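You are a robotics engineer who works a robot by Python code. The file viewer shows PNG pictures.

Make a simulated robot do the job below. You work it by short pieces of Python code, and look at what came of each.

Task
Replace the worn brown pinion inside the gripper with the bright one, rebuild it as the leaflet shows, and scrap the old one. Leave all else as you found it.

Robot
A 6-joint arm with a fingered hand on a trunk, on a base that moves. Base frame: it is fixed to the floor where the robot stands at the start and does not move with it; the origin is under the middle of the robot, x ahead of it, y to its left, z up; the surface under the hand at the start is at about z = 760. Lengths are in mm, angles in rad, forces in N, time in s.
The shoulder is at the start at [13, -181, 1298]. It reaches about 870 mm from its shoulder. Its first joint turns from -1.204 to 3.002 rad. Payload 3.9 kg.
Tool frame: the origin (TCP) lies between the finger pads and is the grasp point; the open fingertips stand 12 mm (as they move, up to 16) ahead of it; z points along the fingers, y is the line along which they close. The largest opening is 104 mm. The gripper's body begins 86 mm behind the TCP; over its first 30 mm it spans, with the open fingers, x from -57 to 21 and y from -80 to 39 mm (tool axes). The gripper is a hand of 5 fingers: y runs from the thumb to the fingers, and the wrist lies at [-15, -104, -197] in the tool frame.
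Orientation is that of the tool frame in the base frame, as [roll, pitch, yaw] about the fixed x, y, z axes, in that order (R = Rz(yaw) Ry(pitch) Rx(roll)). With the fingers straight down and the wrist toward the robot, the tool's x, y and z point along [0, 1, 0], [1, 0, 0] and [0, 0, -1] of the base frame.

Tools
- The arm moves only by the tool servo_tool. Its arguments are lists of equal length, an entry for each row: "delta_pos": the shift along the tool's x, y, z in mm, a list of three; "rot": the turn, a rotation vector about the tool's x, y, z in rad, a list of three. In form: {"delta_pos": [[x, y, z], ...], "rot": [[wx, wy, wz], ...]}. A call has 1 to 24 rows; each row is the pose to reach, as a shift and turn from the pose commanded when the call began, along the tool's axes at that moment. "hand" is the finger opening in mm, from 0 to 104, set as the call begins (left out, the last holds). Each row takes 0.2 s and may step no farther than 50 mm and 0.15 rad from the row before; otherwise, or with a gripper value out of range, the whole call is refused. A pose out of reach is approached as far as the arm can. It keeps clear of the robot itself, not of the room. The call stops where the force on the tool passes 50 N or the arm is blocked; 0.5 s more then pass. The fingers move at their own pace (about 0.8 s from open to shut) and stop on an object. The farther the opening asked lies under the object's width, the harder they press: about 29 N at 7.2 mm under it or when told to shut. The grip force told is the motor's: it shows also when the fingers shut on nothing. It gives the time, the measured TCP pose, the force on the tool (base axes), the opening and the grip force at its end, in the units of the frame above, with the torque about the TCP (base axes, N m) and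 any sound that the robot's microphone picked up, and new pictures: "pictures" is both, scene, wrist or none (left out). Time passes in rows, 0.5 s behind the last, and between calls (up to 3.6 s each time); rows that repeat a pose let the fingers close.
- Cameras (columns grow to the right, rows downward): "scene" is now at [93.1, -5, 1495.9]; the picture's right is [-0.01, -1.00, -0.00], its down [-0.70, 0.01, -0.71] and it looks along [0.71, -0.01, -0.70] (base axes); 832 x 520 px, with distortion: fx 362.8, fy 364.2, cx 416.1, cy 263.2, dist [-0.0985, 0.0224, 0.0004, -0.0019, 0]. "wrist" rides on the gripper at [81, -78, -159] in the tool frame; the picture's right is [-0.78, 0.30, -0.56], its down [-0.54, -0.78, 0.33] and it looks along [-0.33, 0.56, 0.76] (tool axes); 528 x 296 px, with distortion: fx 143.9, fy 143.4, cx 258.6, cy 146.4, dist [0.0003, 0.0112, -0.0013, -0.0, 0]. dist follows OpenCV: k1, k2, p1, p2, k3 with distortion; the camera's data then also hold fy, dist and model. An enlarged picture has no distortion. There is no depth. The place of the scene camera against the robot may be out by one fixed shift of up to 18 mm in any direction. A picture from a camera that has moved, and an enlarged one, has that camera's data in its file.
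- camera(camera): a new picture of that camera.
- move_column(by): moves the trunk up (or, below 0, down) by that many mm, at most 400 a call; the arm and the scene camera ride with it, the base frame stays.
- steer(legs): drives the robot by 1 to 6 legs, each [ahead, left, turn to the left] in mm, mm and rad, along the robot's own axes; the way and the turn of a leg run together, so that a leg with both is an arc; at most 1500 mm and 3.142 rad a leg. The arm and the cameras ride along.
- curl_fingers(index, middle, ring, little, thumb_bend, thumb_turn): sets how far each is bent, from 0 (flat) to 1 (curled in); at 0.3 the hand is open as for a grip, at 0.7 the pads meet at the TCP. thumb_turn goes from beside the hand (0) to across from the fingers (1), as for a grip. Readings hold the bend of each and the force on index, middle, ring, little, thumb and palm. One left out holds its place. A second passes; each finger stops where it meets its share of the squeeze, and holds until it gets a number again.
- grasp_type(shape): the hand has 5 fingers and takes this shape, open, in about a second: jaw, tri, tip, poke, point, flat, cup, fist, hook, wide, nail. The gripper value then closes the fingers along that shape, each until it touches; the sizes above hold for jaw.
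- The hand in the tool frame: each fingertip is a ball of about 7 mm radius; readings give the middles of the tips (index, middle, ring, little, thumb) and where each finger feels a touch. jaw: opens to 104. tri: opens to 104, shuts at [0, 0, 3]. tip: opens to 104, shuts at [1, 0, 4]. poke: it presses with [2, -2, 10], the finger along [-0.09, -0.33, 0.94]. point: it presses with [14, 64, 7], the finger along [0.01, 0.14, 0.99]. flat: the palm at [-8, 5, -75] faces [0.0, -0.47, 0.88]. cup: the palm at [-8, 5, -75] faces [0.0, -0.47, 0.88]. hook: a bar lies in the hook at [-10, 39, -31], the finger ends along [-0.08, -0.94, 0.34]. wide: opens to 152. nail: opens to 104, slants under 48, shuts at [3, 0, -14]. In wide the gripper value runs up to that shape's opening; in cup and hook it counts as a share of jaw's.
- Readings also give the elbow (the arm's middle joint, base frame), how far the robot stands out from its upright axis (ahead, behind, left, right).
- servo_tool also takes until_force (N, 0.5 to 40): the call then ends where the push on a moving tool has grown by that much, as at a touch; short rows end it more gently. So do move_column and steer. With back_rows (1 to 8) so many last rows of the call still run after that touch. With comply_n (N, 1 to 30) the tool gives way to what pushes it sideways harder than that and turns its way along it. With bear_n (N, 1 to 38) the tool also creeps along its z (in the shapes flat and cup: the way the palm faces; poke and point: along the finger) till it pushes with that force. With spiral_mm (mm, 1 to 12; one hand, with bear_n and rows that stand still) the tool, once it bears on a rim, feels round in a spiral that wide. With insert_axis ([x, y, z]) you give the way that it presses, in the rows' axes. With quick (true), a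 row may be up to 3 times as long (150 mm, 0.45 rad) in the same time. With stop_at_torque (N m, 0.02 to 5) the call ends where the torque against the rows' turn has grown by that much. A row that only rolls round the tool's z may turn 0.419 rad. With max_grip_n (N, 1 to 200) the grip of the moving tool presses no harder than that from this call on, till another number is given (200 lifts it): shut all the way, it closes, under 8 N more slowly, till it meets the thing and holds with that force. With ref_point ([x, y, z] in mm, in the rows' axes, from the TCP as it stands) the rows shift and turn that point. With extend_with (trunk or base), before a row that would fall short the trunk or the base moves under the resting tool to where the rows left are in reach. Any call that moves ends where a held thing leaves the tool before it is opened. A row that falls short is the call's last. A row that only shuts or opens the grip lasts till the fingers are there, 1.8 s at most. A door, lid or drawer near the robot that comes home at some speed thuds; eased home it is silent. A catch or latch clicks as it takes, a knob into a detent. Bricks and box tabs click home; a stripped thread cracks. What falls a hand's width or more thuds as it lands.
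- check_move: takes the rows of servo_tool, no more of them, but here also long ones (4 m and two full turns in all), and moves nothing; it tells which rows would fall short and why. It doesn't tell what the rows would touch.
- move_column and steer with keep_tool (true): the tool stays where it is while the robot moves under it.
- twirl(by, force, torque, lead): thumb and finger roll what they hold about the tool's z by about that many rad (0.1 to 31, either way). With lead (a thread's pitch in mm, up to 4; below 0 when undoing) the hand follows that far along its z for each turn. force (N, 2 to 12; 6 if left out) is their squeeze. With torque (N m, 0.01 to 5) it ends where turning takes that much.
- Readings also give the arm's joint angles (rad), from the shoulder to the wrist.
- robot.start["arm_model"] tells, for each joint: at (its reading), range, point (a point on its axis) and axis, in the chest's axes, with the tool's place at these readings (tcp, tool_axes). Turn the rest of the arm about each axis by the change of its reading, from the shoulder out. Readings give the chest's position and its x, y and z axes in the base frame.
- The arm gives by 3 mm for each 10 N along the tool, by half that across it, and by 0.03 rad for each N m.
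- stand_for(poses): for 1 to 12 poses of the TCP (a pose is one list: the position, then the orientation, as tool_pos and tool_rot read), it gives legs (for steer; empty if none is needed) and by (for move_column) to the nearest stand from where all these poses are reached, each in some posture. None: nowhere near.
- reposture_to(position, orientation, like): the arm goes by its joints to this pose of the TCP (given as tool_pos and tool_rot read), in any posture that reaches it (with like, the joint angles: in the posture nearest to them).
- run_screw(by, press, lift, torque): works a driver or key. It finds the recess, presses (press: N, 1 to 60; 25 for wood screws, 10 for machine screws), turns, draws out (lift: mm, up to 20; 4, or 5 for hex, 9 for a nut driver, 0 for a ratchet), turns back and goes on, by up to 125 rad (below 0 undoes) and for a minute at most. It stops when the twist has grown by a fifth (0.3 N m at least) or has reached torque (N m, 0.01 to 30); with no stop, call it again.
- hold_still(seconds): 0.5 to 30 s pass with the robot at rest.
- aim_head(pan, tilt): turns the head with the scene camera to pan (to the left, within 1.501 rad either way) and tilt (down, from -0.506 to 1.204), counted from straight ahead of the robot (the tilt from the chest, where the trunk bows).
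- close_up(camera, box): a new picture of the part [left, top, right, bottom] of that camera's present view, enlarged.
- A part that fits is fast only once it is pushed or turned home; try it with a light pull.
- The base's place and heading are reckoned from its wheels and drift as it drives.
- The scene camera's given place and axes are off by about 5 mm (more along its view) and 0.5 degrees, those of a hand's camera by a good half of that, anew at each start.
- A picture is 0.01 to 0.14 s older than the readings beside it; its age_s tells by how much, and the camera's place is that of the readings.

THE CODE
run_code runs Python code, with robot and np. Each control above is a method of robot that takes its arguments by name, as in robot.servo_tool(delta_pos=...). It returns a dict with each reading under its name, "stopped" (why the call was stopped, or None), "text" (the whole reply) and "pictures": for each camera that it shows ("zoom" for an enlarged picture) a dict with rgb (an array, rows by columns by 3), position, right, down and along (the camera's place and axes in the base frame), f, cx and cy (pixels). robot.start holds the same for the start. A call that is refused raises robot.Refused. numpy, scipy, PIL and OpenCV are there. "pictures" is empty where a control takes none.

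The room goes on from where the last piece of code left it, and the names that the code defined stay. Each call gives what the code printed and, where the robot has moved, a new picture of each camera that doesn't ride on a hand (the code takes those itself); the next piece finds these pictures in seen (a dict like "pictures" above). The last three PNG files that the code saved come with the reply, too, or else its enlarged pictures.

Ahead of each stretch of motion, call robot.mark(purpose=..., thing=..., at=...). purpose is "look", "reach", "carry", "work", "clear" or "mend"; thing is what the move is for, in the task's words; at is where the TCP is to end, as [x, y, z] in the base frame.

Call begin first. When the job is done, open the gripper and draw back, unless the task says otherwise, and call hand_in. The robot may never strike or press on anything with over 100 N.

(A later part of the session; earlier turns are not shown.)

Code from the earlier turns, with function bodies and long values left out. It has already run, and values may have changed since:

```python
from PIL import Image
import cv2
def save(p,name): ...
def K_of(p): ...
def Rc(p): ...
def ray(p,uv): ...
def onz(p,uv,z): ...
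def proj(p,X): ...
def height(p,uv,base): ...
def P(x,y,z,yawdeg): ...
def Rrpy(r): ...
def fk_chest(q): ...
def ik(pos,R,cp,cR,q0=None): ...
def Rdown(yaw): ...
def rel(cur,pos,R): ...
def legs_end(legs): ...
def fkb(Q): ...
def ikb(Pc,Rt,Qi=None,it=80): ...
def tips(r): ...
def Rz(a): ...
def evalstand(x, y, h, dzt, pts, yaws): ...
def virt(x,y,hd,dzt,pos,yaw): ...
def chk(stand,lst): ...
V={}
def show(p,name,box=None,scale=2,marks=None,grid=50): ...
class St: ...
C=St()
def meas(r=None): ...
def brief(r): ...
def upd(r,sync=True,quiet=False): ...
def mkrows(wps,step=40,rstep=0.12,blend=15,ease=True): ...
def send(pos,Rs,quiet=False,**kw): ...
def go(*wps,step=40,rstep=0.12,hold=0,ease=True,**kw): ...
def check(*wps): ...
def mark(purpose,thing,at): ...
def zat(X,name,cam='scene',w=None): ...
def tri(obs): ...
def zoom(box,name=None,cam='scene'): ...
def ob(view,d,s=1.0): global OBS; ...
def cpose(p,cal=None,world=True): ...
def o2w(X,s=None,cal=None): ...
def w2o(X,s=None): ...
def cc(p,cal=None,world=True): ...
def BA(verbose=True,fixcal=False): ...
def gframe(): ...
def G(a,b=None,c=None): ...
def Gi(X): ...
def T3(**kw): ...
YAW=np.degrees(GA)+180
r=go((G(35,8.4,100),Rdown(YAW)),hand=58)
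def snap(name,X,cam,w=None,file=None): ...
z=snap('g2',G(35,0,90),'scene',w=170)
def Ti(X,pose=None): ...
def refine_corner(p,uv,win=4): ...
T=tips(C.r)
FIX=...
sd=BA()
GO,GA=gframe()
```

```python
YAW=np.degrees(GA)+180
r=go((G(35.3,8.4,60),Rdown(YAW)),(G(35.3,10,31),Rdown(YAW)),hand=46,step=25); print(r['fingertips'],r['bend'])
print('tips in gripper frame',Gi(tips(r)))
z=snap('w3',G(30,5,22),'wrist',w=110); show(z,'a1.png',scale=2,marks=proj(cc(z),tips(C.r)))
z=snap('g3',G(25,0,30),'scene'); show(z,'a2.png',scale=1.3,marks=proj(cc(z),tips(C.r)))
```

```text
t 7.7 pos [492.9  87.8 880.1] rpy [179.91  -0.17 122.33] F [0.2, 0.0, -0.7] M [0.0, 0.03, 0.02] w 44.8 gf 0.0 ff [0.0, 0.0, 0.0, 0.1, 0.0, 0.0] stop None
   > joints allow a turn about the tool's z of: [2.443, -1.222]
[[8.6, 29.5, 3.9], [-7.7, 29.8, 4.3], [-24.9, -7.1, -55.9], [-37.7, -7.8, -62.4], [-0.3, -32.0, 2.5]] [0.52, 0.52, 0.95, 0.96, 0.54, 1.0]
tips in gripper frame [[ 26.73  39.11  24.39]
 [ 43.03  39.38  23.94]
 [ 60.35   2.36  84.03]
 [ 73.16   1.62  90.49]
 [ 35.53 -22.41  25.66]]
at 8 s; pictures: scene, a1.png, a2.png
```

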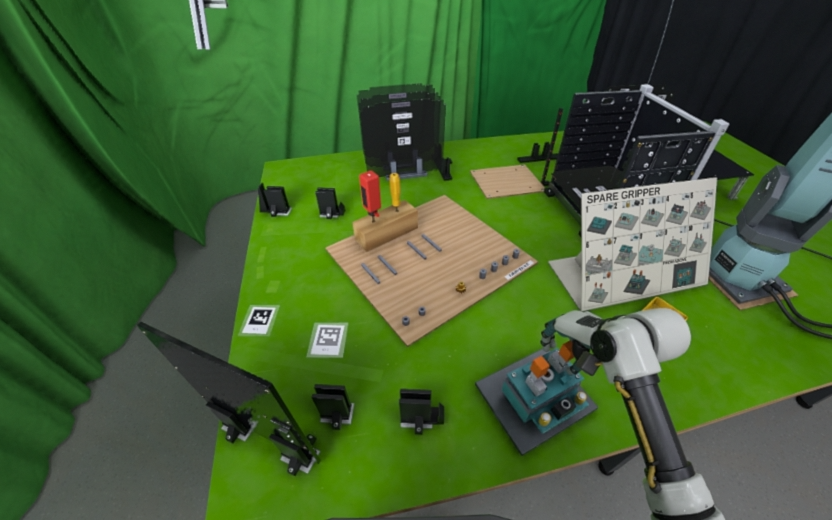

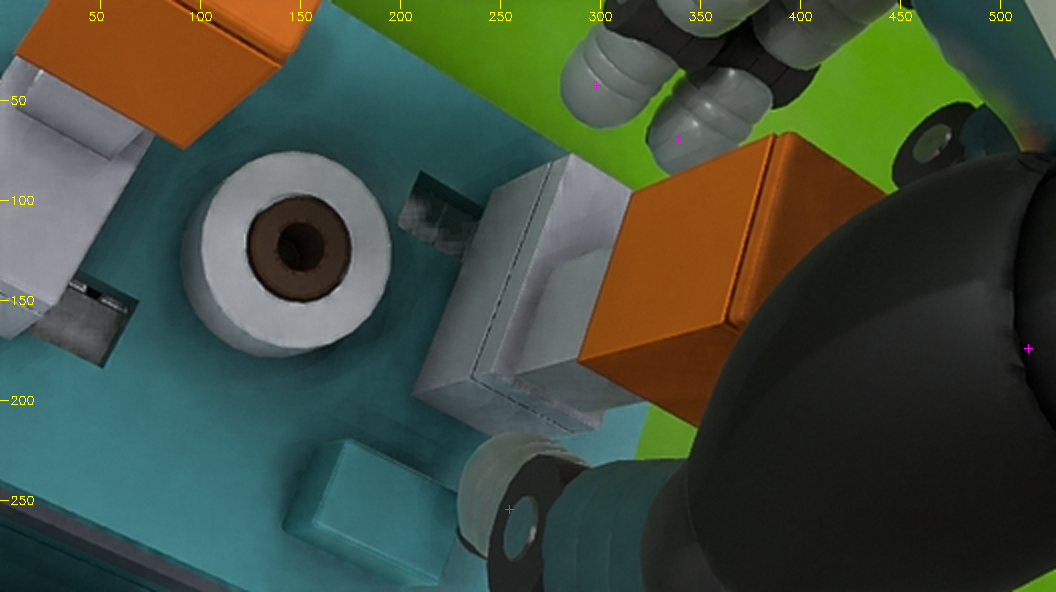

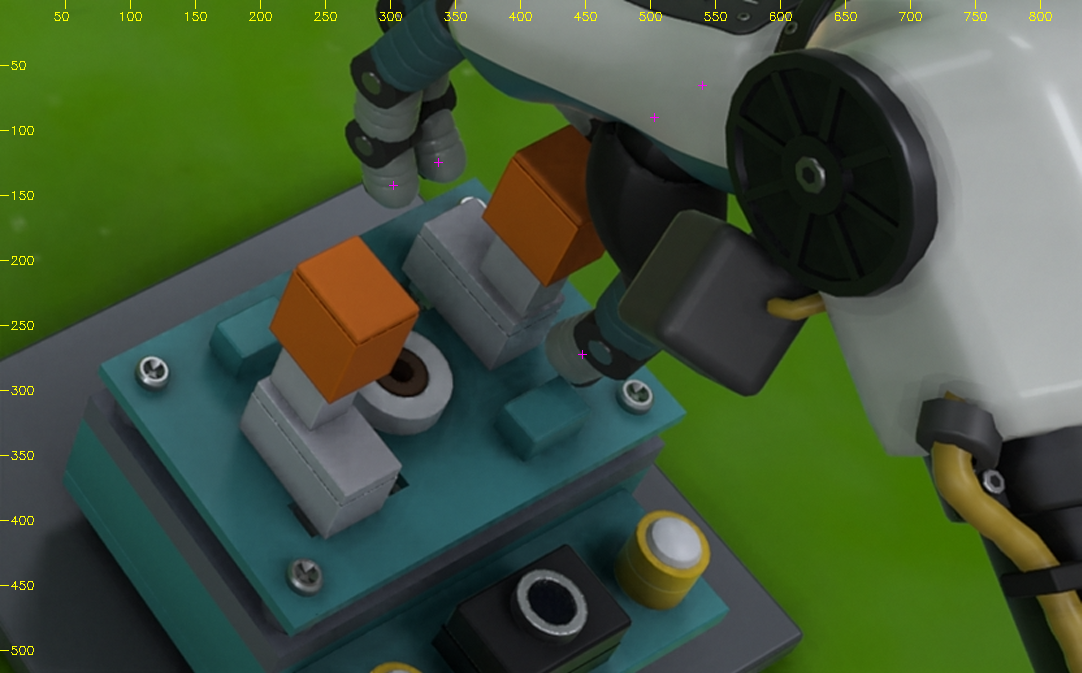

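```python
def boxE(a0,a1,b0,b1,c0,c1):
    v=[(a,b,c) for a in (a0,a1) for b in (b0,b1) for c in (c0,c1)]
    return [(np.array(v[i],float),np.array(v[j],float)) for i in range(8) for j in range(i+1,8) if bin(i^j).count('1')==1]
def circE(x,y,z,r,n=24):
    t=np.linspace(0,2*np.pi,n+1); P_=np.c_[x+r*np.cos(t),y+r*np.sin(t),np.full(n+1,z)]; return [(P_[i],P_[i+1]) for i in range(n)]
def rectE(a0,a1,b0,b1,c): 
    v=np.array([(a0,b0,c),(a1,b0,c),(a1,b1,c),(a0,b1,c)],float); return [(v[i],v[(i+1)%4]) for i in range(4)]
LID=rectE(-65,65,-39.5,39.5,0)+rectE(16,36,-30.5,-20.3,11)+rectE(-36,-16,20.3,30.5,11)+rectE(14,46.5,14,23.3,0)+rectE(-46.5,-14,-23.3,-14,0)
SCR=sum([circE(a,b,3,4,12) for a in (-55,55) for b in (-31,31)],[])
BRG=circE(0,0,10,13.7)+circE(0,0,10,7.2)
FING=lambda s:[(p*[s,s,1],q*[s,s,1]) for p,q in boxE(26,44,-8.6,25.3,2,25)+boxE(25.8,44.4,-11.3,11.3,48,77.6)]
def over(p,name,sets,box=None,scale=2,marks=None):
    show(p,name,box,scale,marks); im=np.array(Image.open(name)); q=cc(p)
    l,t=(0,0) if box is None else (max(int(box[0]),0),max(int(box[1]),0))
    for E,fn,col in sets:
        for a,b in E:
            uv=(proj(q,np.array([fn(a),fn(b)]))-[l,t]+.5)*scale-.5
            cv2.line(im,tuple(np.round(uv[0]*16).astype(int).tolist()),tuple(np.round(uv[1]*16).astype(int).tolist()),col,1,cv2.LINE_AA,4)
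    Image.fromarray(im).save(name)
over(V['w3'],'a1.png',[(LID+SCR+BRG+FING(1)+FING(-1),G,(255,0,0))])
over(V['g3'],'a2.png',[(LID+SCR+BRG+FING(1)+FING(-1),G,(255,0,0))],box=(60,60,560,500))
print(C.p,meas()[0],C.r['chest position'])
```

```text
[493.25  88.01 882.89] [492.9  87.8 880.1] [-12.1, 311.5, 1297.3]
at 8 s; pictures: a1.png, a2.png
```

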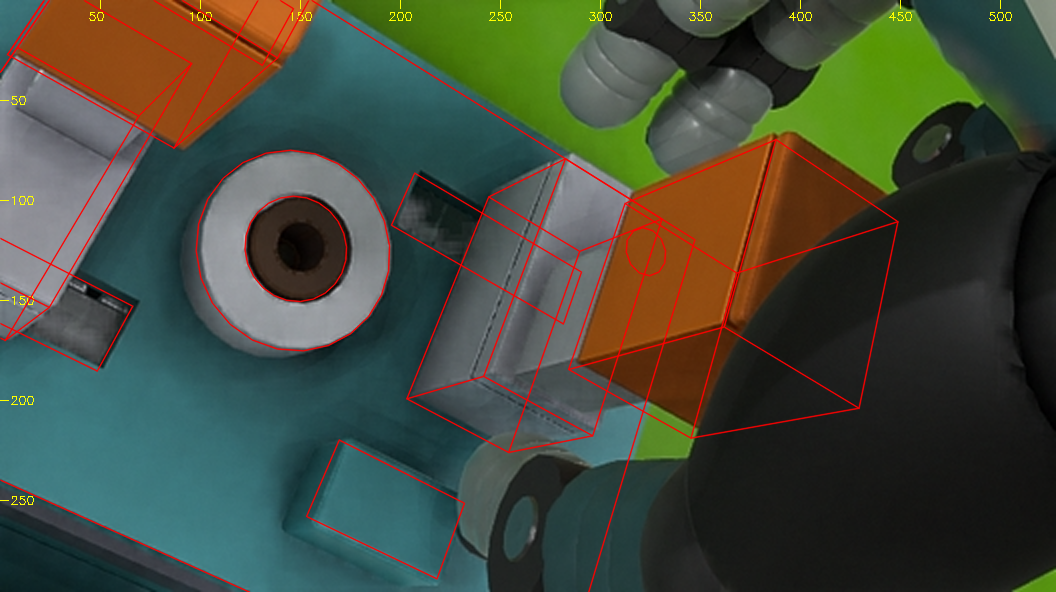

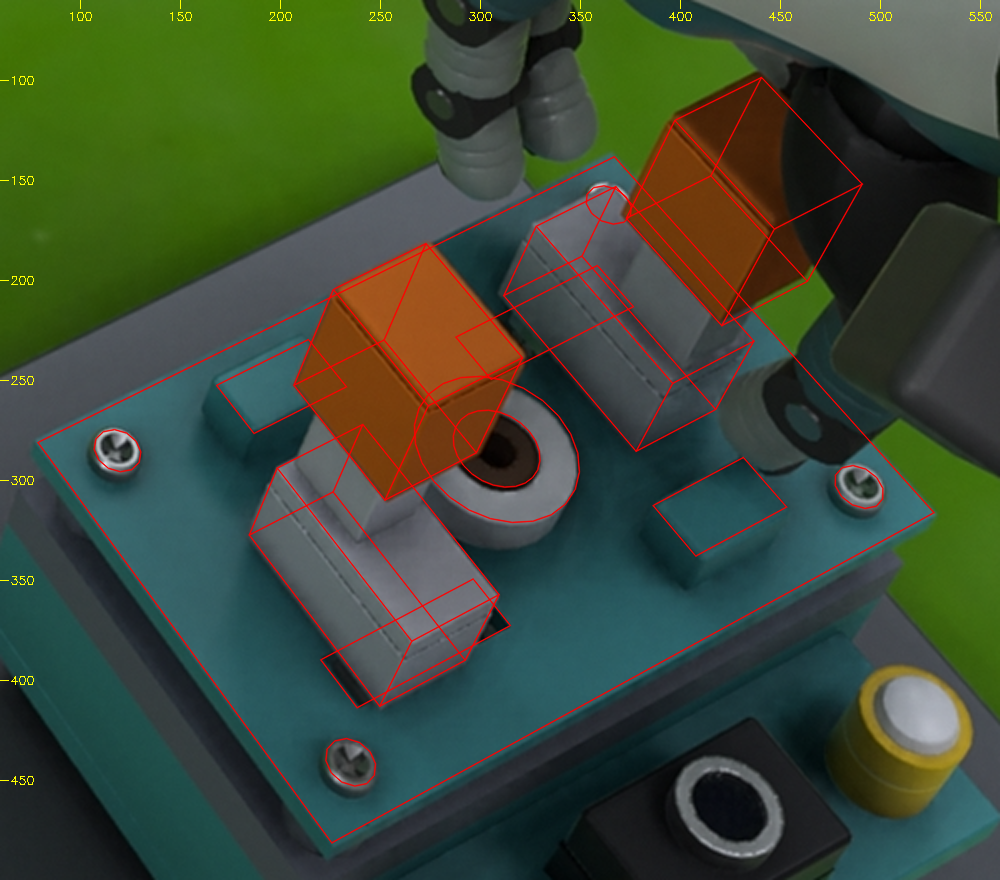

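```python
def fine(*wps,**kw):
    C.p,C.R=meas(); return go(*wps,**kw)
r=fine((G(35.4,8.6,24.7),Rdown(YAW)),until_force=3)
r=go((C.p,),hand=0,hold=1); print(r['fingertips'],r['bend']); print('tips in gripper frame',Gi(tips(r))); print(r['text'])
z=snap('w4',G(30,5,22),'wrist',w=110); over(z,'a1.png',[(FING(1),G,(255,0,0))],marks=proj(cc(z),tips(C.r)))
z=snap('g4',G(25,0,30),'scene'); show(z,'a2.png',scale=1.3,marks=proj(cc(z),tips(C.r)))
```

```text
t 8.3 pos [493.6  86.4 878.5] rpy [-179.91    0.17  122.44] F [-0.3, -0.3, -0.6] M [0.02, 0.0, 0.01] w 45.6 gf 0.2 ff [0.0, 0.0, 0.0, 0.0, 0.0, 0.0] stop None
   > joints allow a turn about the tool's z of: [2.443, -1.222]
t 10.2 pos [493.8  86.3 878. ] rpy [-179.68    0.17  122.27] F [-0.3, -3.2, -0.6] M [-0.02, 0.04, -0.09] w 24.8 gf 28.8 ff [14.2, 12.0, 0.0, 0.0, 27.3, 0.1] stop None
   > mean force: [-0.08, -0.67, 0.09]
   > touch: [[9.0, 16.9, 4.2], [-5.1, 16.9, 5.2], -, -, [0.0, -17.0, 2.7]]
   > joints allow a turn about the tool's z of: [2.443, -1.222]
[[8.5, 20.7, 4.4], [-8.6, 19.8, 3.2], [-24.2, -6.2, -64.5], [-35.6, -6.7, -68.9], [-0.5, -21.8, 3.6]] [0.6, 0.61, 1.0, 1.0, 0.58, 1.0]
tips in gripper frame [[ 28.61  30.24  21.57]
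 [ 45.71  29.3   22.83]
 [ 61.03   3.64  90.72]
 [ 72.42   3.13  95.16]
 [ 37.49 -12.28  22.64]]
time_s: 10.2
tool_pos: [493.8, 86.3, 878.0]
tool_rot: [-3.136, 0.003, 2.134]
force: [-0.3, -3.2, -0.6]
mean force: [-0.08, -0.67, 0.09]
moment: [-0.02, 0.04, -0.09]
grip_width: 24.8
grasp_force: 28.8
shape: tri
bend: [0.6, 0.61, 1.0, 1.0, 0.58, 1.0]
finger forces: [14.2, 12.0, 0.0, 0.0, 27.3, 0.1]
fingertips: [[8.5, 20.7, 4.4], [-8.6, 19.8, 3.2], [-24.2, -6.2, -64.5], [-35.6, -6.7, -68.9], [-0.5, -21.8, 3.6]]
touch: [[9.0, 16.9, 4.2], [-5.1, 16.9, 5.2], -, -, [0.0, -17.0, 2.7]]
joint angles: [0.044, 0.445, 0.0, 1.951, 0.632, -1.323, -0.25]
elbow: [106.7, 5.8, 999.8]
joints allow a turn about the tool's z of: [2.443, -1.222]
trunk travel left (down, up): [-400.0, 57.0]
robot x, y, heading: [11.7, 320.1, 0.129]
stands out: [505.0, 295.0, 284.0, 395.0]
chest position: [-13.4, 310.9, 1296.4]
chest axes: [[0.9912, 0.132, -0.0101], [-0.1319, 0.9913, 0.0034], [0.0104, -0.0021, 0.9999]]
head pan, tilt: [-0.01, 0.766]
at 10 s; pictures: scene, a1.png, a2.png
```

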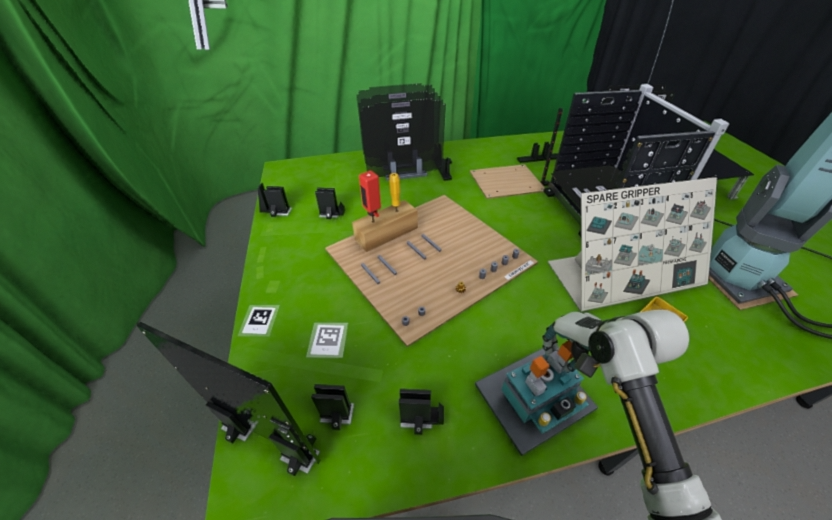

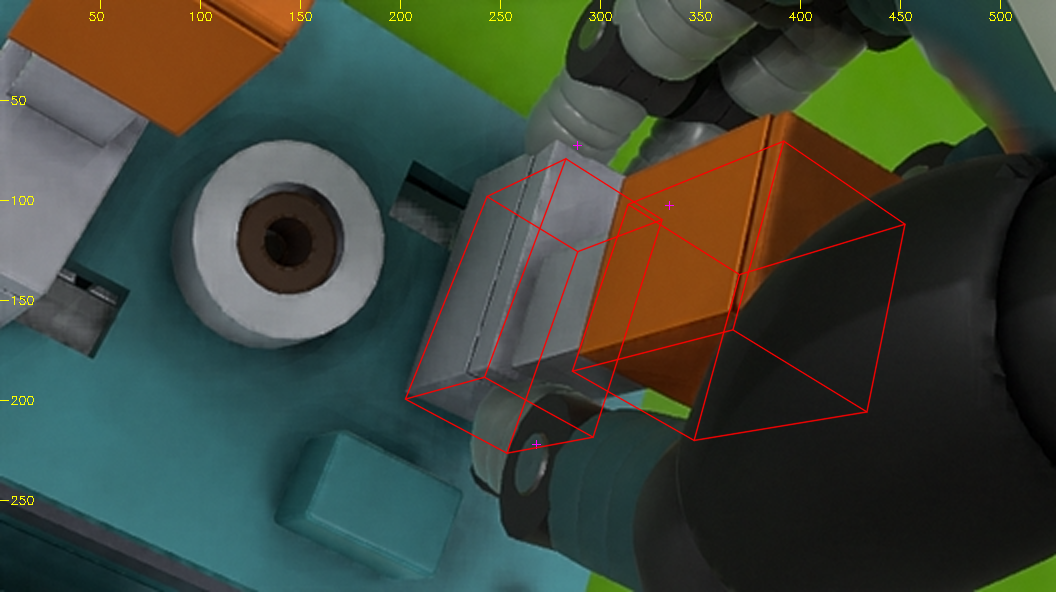

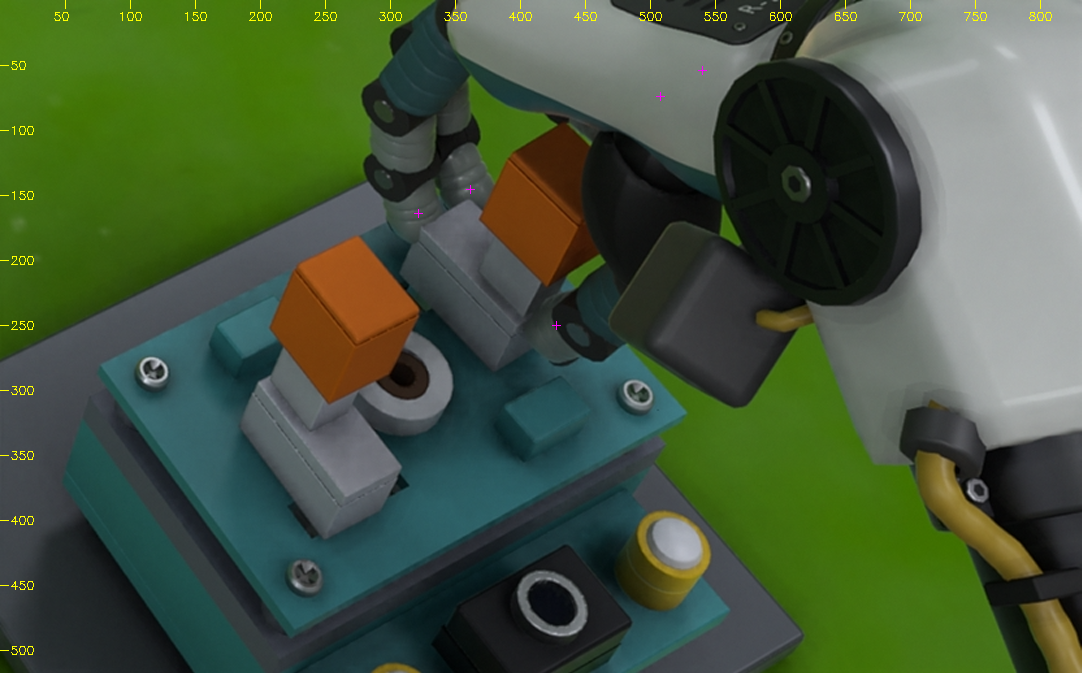

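```python
mark('work','gripper finger',C.p+[0,0,30])
P_R0=C.p.copy(); R_R0=C.R.copy()
r=go((C.p+[0,0,8],),step=2,until_force=20,ease=False); print(r['fingertips'])
z=snap('g5',G(25,0,30),'scene'); show(z,'a2.png',scale=1.3)
```

```text
t 12.1 pos [492.7  87.2 885.9] rpy [-179.85    0.23  122.38] F [1.3, 0.2, 0.6] M [-0.01, 0.02, 0.03] w 24.4 gf 29.3 ff [14.5, 12.0, 0.0, 0.0, 25.9, 0.1] stop None
   > touch: [[9.2, 17.2, 4.1], [-3.5, 17.5, 5.4], -, -, [0.9, -16.2, 3.1]]
   > joints allow a turn about the tool's z of: [2.443, -1.222]
   > heard: pop
[[8.5, 20.7, 4.4], [-8.6, 19.8, 3.2], [-24.9, -4.5, -66.4], [-37.2, -3.9, -71.2], [-0.5, -21.8, 3.6]]
at 12 s; pictures: scene, a2.png
```

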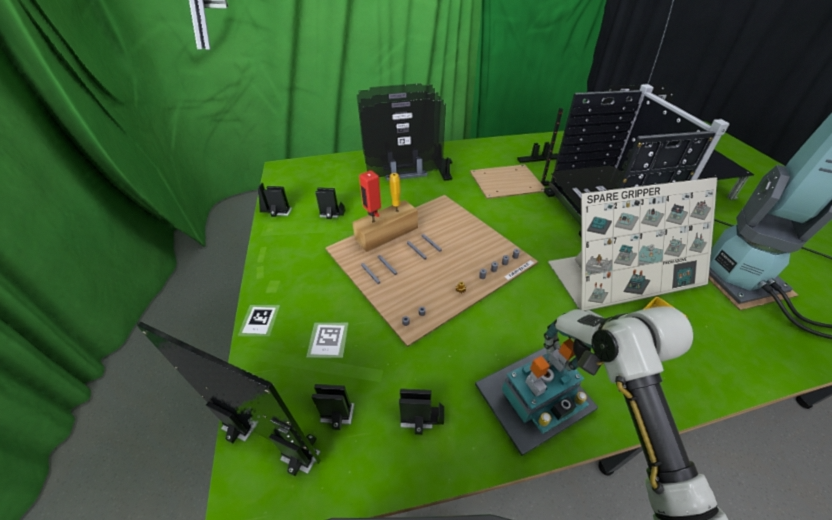

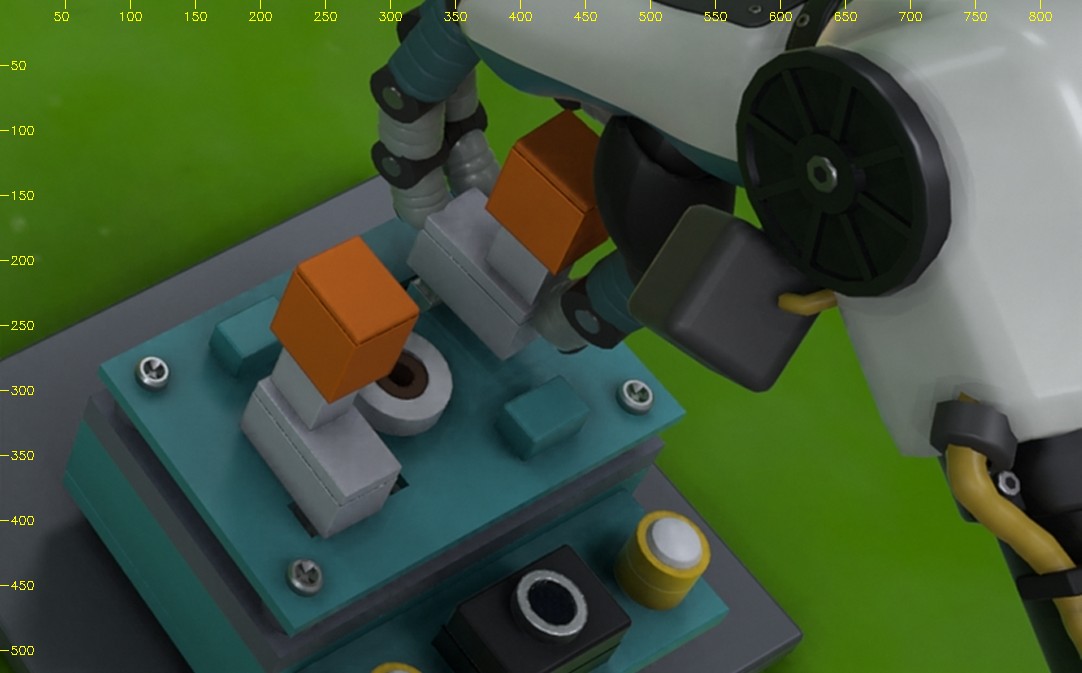

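```python
PK_R=G(150,80,0); PK_R[2]=783.5
mark('carry','gripper finger',PK_R)
up=C.p+[0,0,24]
r=go((up,),step=15)
z=snap('w6',G(30,10,15),'wrist',w=110); show(z,'a1.png',scale=2)
z=snap('g6',G(25,0,30),'scene'); show(z,'a2.png',scale=1.3)
mid=G(150,80,0); mid[2]=up[2]-10
check((mid,),(PK_R,))
```

```text
t 13.4 pos [490.3  87.6 910.4] rpy [-179.85    0.23  122.38] F [0.2, 0.0, -0.4] M [0.01, -0.01, 0.02] w 24.4 gf 29.0 ff [14.4, 12.1, 0.0, 0.0, 25.9, 0.1] stop None
   > touch: [[9.2, 17.1, 3.5], [-3.6, 16.6, 5.5], -, -, [1.0, -16.9, 3.4]]
   > joints allow a turn about the tool's z of: [2.269, -1.222]
every row is in reach
at 13 s; pictures: scene, a1.png, a2.png
```

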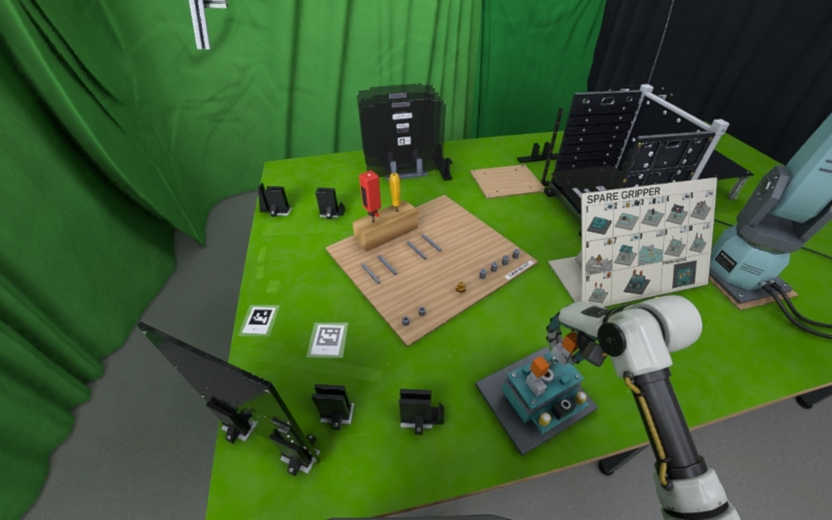

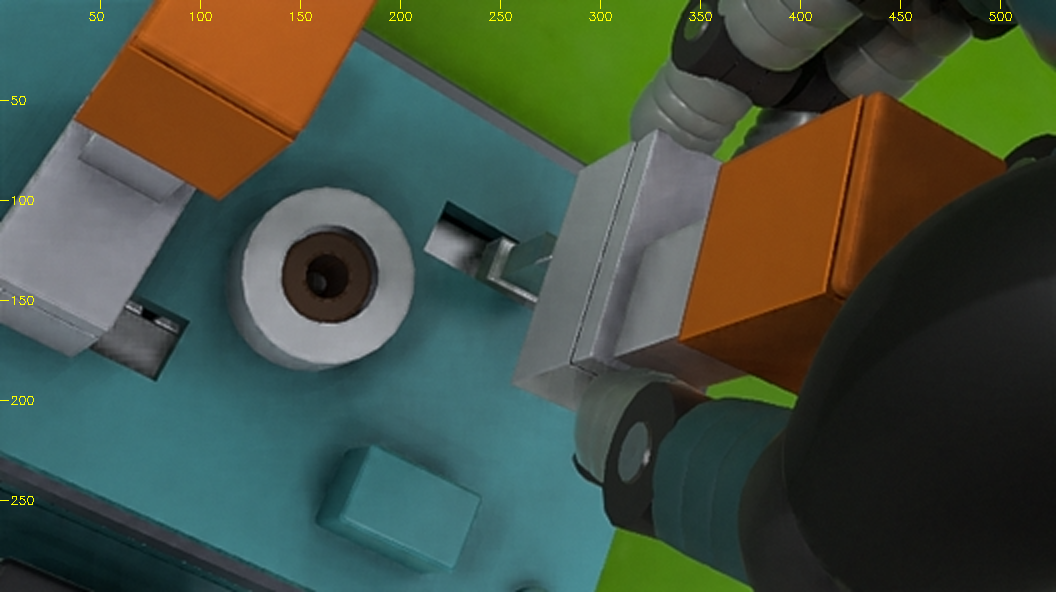

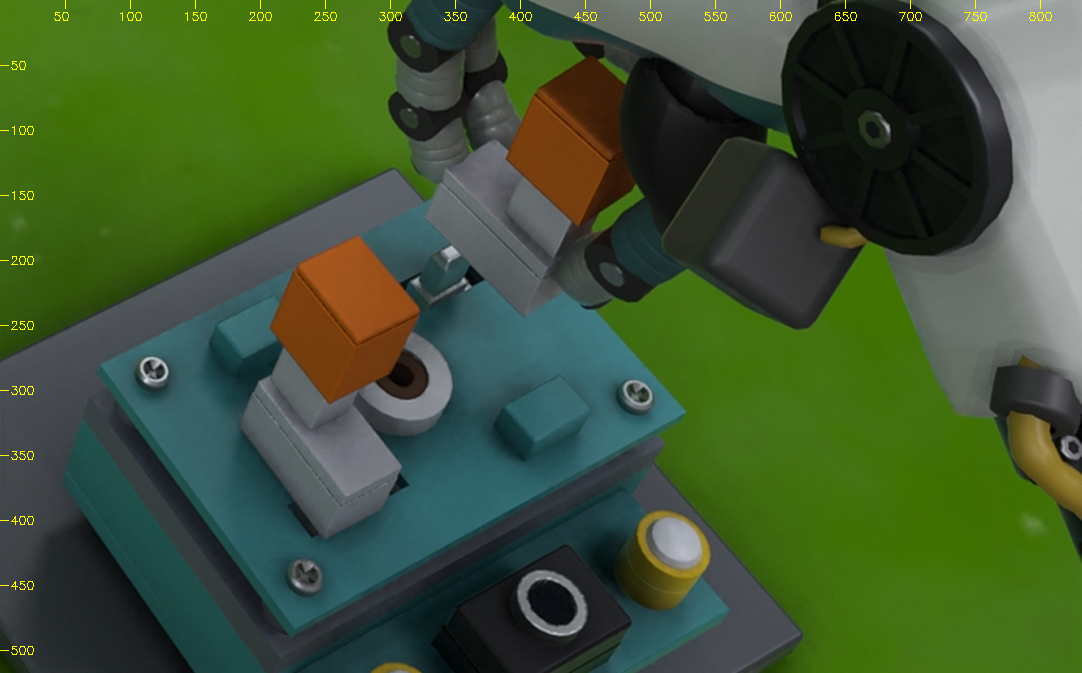

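```python
m1=G(120,62,0); m1[2]=up[2]-5
m2=PK_R+[0,0,70]
r=go((m1,),(m2,),(PK_R+[0,0,8],),step=35)
r=go((PK_R+[0,0,-5],),step=2,until_force=2,ease=False)
z=snap('g7',C.p,'scene'); show(z,'a2.png',scale=1.3)
z=snap('w7',C.p,'wrist',w=110); show(z,'a1.png',scale=2)
```

```text
t 15.4 pos [615.6  29.3 794.2] rpy [-179.85    0.23  122.38] F [0.2, -0.1, -0.1] M [-0.01, -0.02, -0.04] w 24.4 gf 28.9 ff [14.2, 12.3, 0.0, 0.1, 25.7, 0.1] stop None
   > touch: [[9.2, 17.1, 4.6], [-4.4, 17.1, 6.5], -, -, [1.2, -17.3, 2.9]]
   > joints allow a turn about the tool's z of: [2.094, -0.524]
t 17.5 pos [616.3  29.7 783.1] rpy [-179.85    0.11  122.38] F [0.2, 0.2, 0.6] M [0.05, -0.02, 0.01] w 23.0 gf 21.0 ff [16.5, 2.3, 0.0, 0.0, 16.0, 0.0] stop stopped in row 7: the force on the tool changed by as much as was asked; the commanded pose now lies on the row's line, as far along as the tool got
   > touch: [[8.0, 20.8, 4.5], [-3.7, 12.6, 1.6], -, -, [-1.6, -12.1, 2.4]]
   > joints allow a turn about the tool's z of: [2.094, -0.349]
   > stopped in row 7: the force on the tool changed by as much as was asked; the commanded pose now lies on the row's line, as far along as the tool got
at 17 s; pictures: scene, a2.png, a1.png
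```

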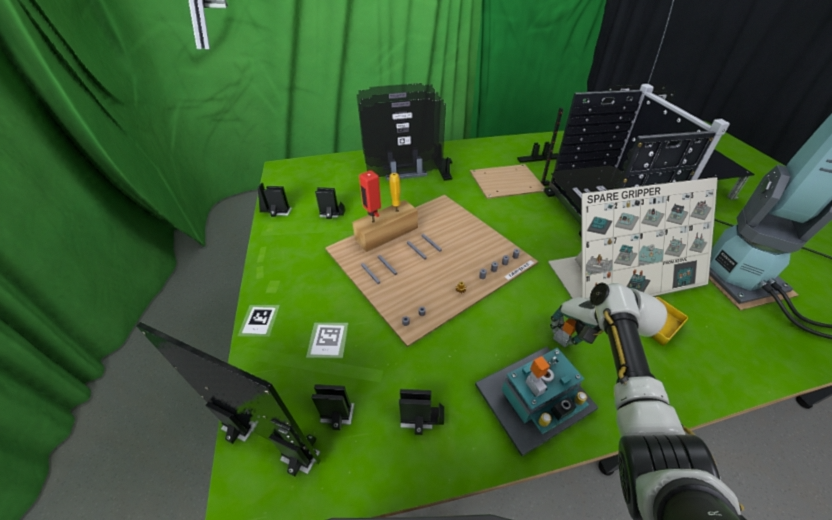

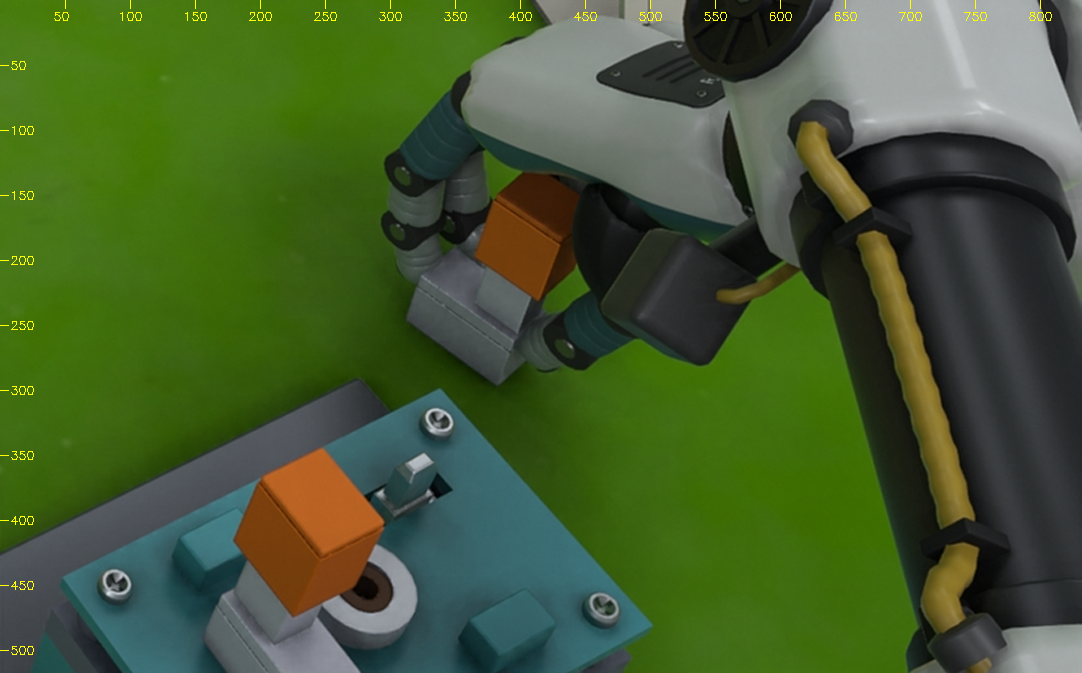

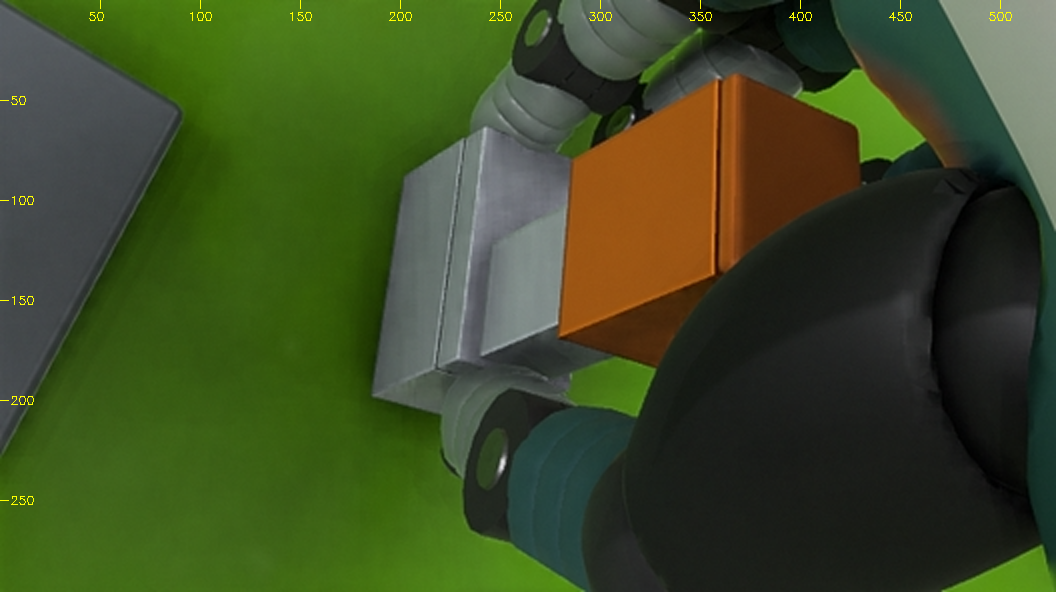

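```python
def TW(**kw):
    X,e=tri([(cc(V[k]),uv) for k,uv in kw.items()]); return X,round(e,2)
print('bot near-left',TW(g7=(384,296),w7=(186,198)))
print('bot far-left',TW(g7=(312.5,245),w7=(202.5,88)))
print('top far-left',TW(g7=(324,215),w7=(243,63)))
print('pad bot',TW(g7=(415,231),w7=(279.5,168.5)))
print('pad seam',TW(g7=(430,181.5),w7=(360,136.5)))
print(C.r['fingertips'])
```

```text
bot near-left (array([595.3 ,  29.31, 768.52]), np.float64(0.35))
bot far-left (array([620.4 ,  53.  , 764.36]), np.float64(0.0))
top far-left (array([621.01,  53.77, 786.58]), np.float64(0.68))
pad bot (array([594.29,  30.36, 816.27]), np.float64(0.04))
pad seam (array([602.92,  29.13, 836.29]), np.float64(0.98))
[[9.5, 24.5, 4.9], [-8.3, 14.2, 2.1], [-24.9, -4.5, -66.4], [-37.2, -3.9, -71.2], [-1.0, -17.0, 0.9]]
at 17 s; pictures: none, as the robot has not moved
```

```python
r=go((C.p,),hold=5,bear_n=3,max_grip_n=8,hand=0); print(r['fingertips'])
z=snap('g8',C.p,'scene'); show(z,'a2.png',(250,100,550,330),scale=3,grid=20)
z=snap('w8',C.p,'wrist',w=110); show(z,'a1.png',scale=2)
```

```text
t 18.8 pos [614.5  29.4 782.7] rpy [-179.97    0.11  122.38] F [-0.2, 0.5, 2.1] M [0.03, -0.03, 0.05] w 27.6 gf 8.5 ff [7.4, 1.0, 0.0, 0.1, 6.2, 0.1] stop None
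   > mean force: [0.25, -0.15, 1.55]
   > touch: [[8.5, 18.6, 4.2], [-3.0, 16.9, 3.1], -, -, [2.0, -14.9, 1.8]]
   > joints allow a turn about the tool's z of: [2.094, -0.349]
[[9.2, 22.9, 3.4], [-8.6, 17.8, 3.5], [-24.9, -4.5, -66.4], [-37.2, -3.9, -71.2], [1.5, -21.5, 1.4]]
at 19 s; pictures: scene, a2.png, a1.png
```

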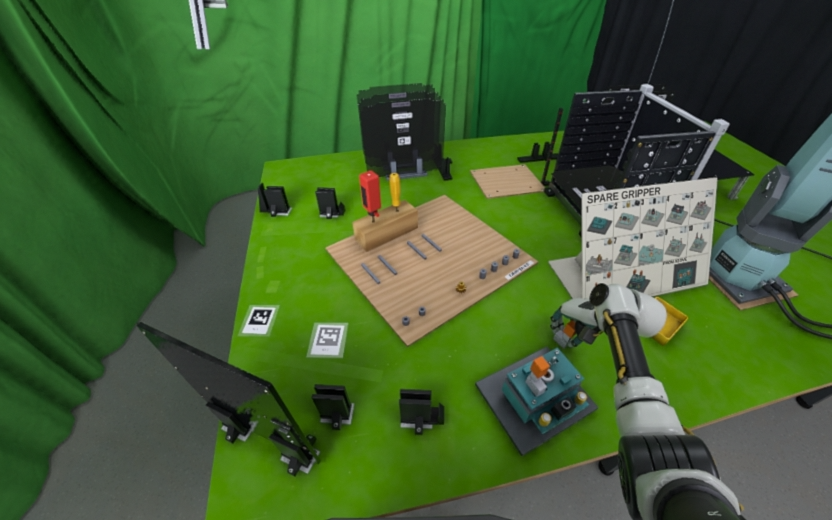

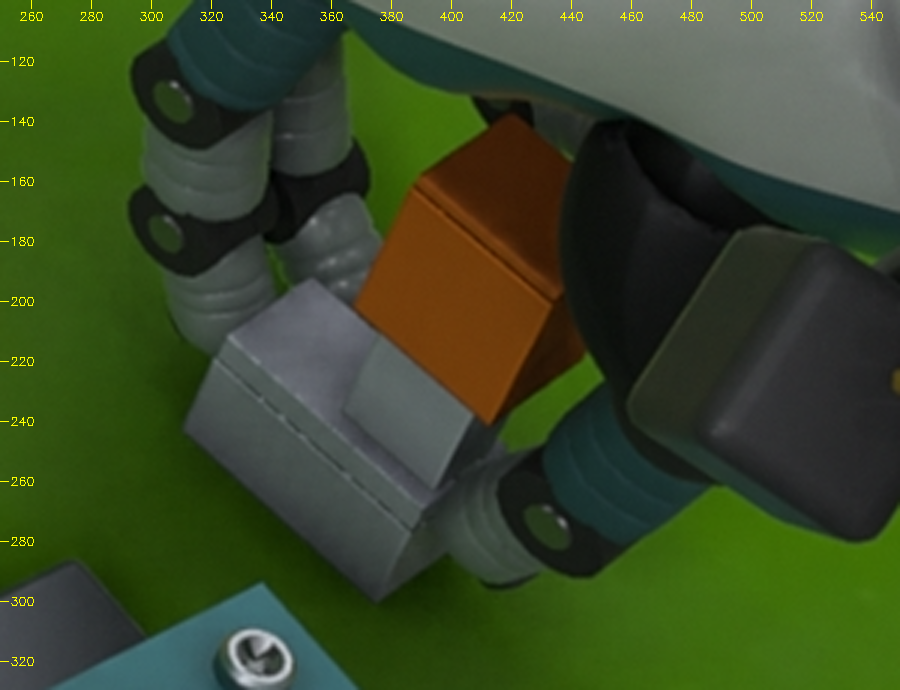

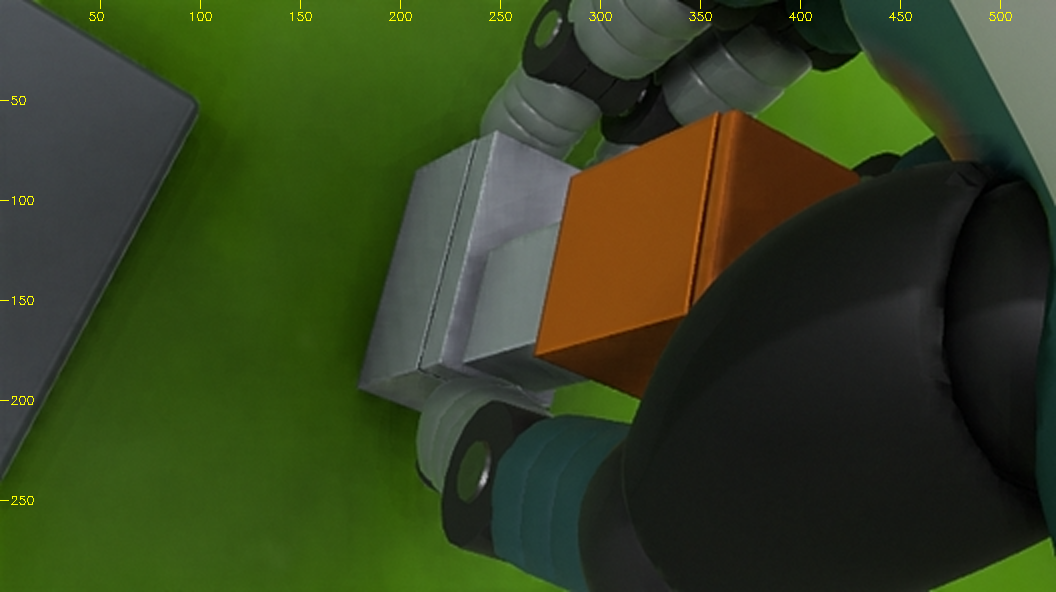

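```python
a=TW(g8=(375.5,300),w8=(179,194.5)); b=TW(g8=(311,242.5),w8=(208,85.5)); c=TW(g8=(412.5,241),w8=(267.5,178)); print(a,b,c)
if abs(a[0][2]-b[0][2])<1.6:
    mark('clear','gripper finger',C.p+[0,0,90])
    r=go((C.p,),hand=50)
    z=snap('g9',C.p,'scene'); show(z,'a2.png',(250,100,550,330),scale=3,grid=20)
    print(r['fingertips'])
```

```text
(array([596.64,  29.67, 759.96]), np.float64(0.31)) (array([622.19,  52.17, 761.2 ]), np.float64(0.39)) (array([595.11,  27.86, 805.95]), np.float64(0.33))
t 21.0 pos [615.8  28.5 782.1] rpy [-179.85    0.23  122.38] F [-0.3, 0.2, -0.5] M [-0.01, 0.01, 0.01] w 50.8 gf 0.1 ff [0.1, 0.0, 0.0, 0.1, 0.1, 0.0] stop None
   > mean force: [-0.17, 0.0, 0.44]
   > joints allow a turn about the tool's z of: [2.094, -0.349]
[[9.0, 31.9, 4.4], [-8.6, 31.6, 2.9], [-24.8, -7.3, -56.1], [-37.2, -7.5, -62.2], [-0.6, -32.9, 3.3]]
at 21 s; pictures: scene, a2.png
```

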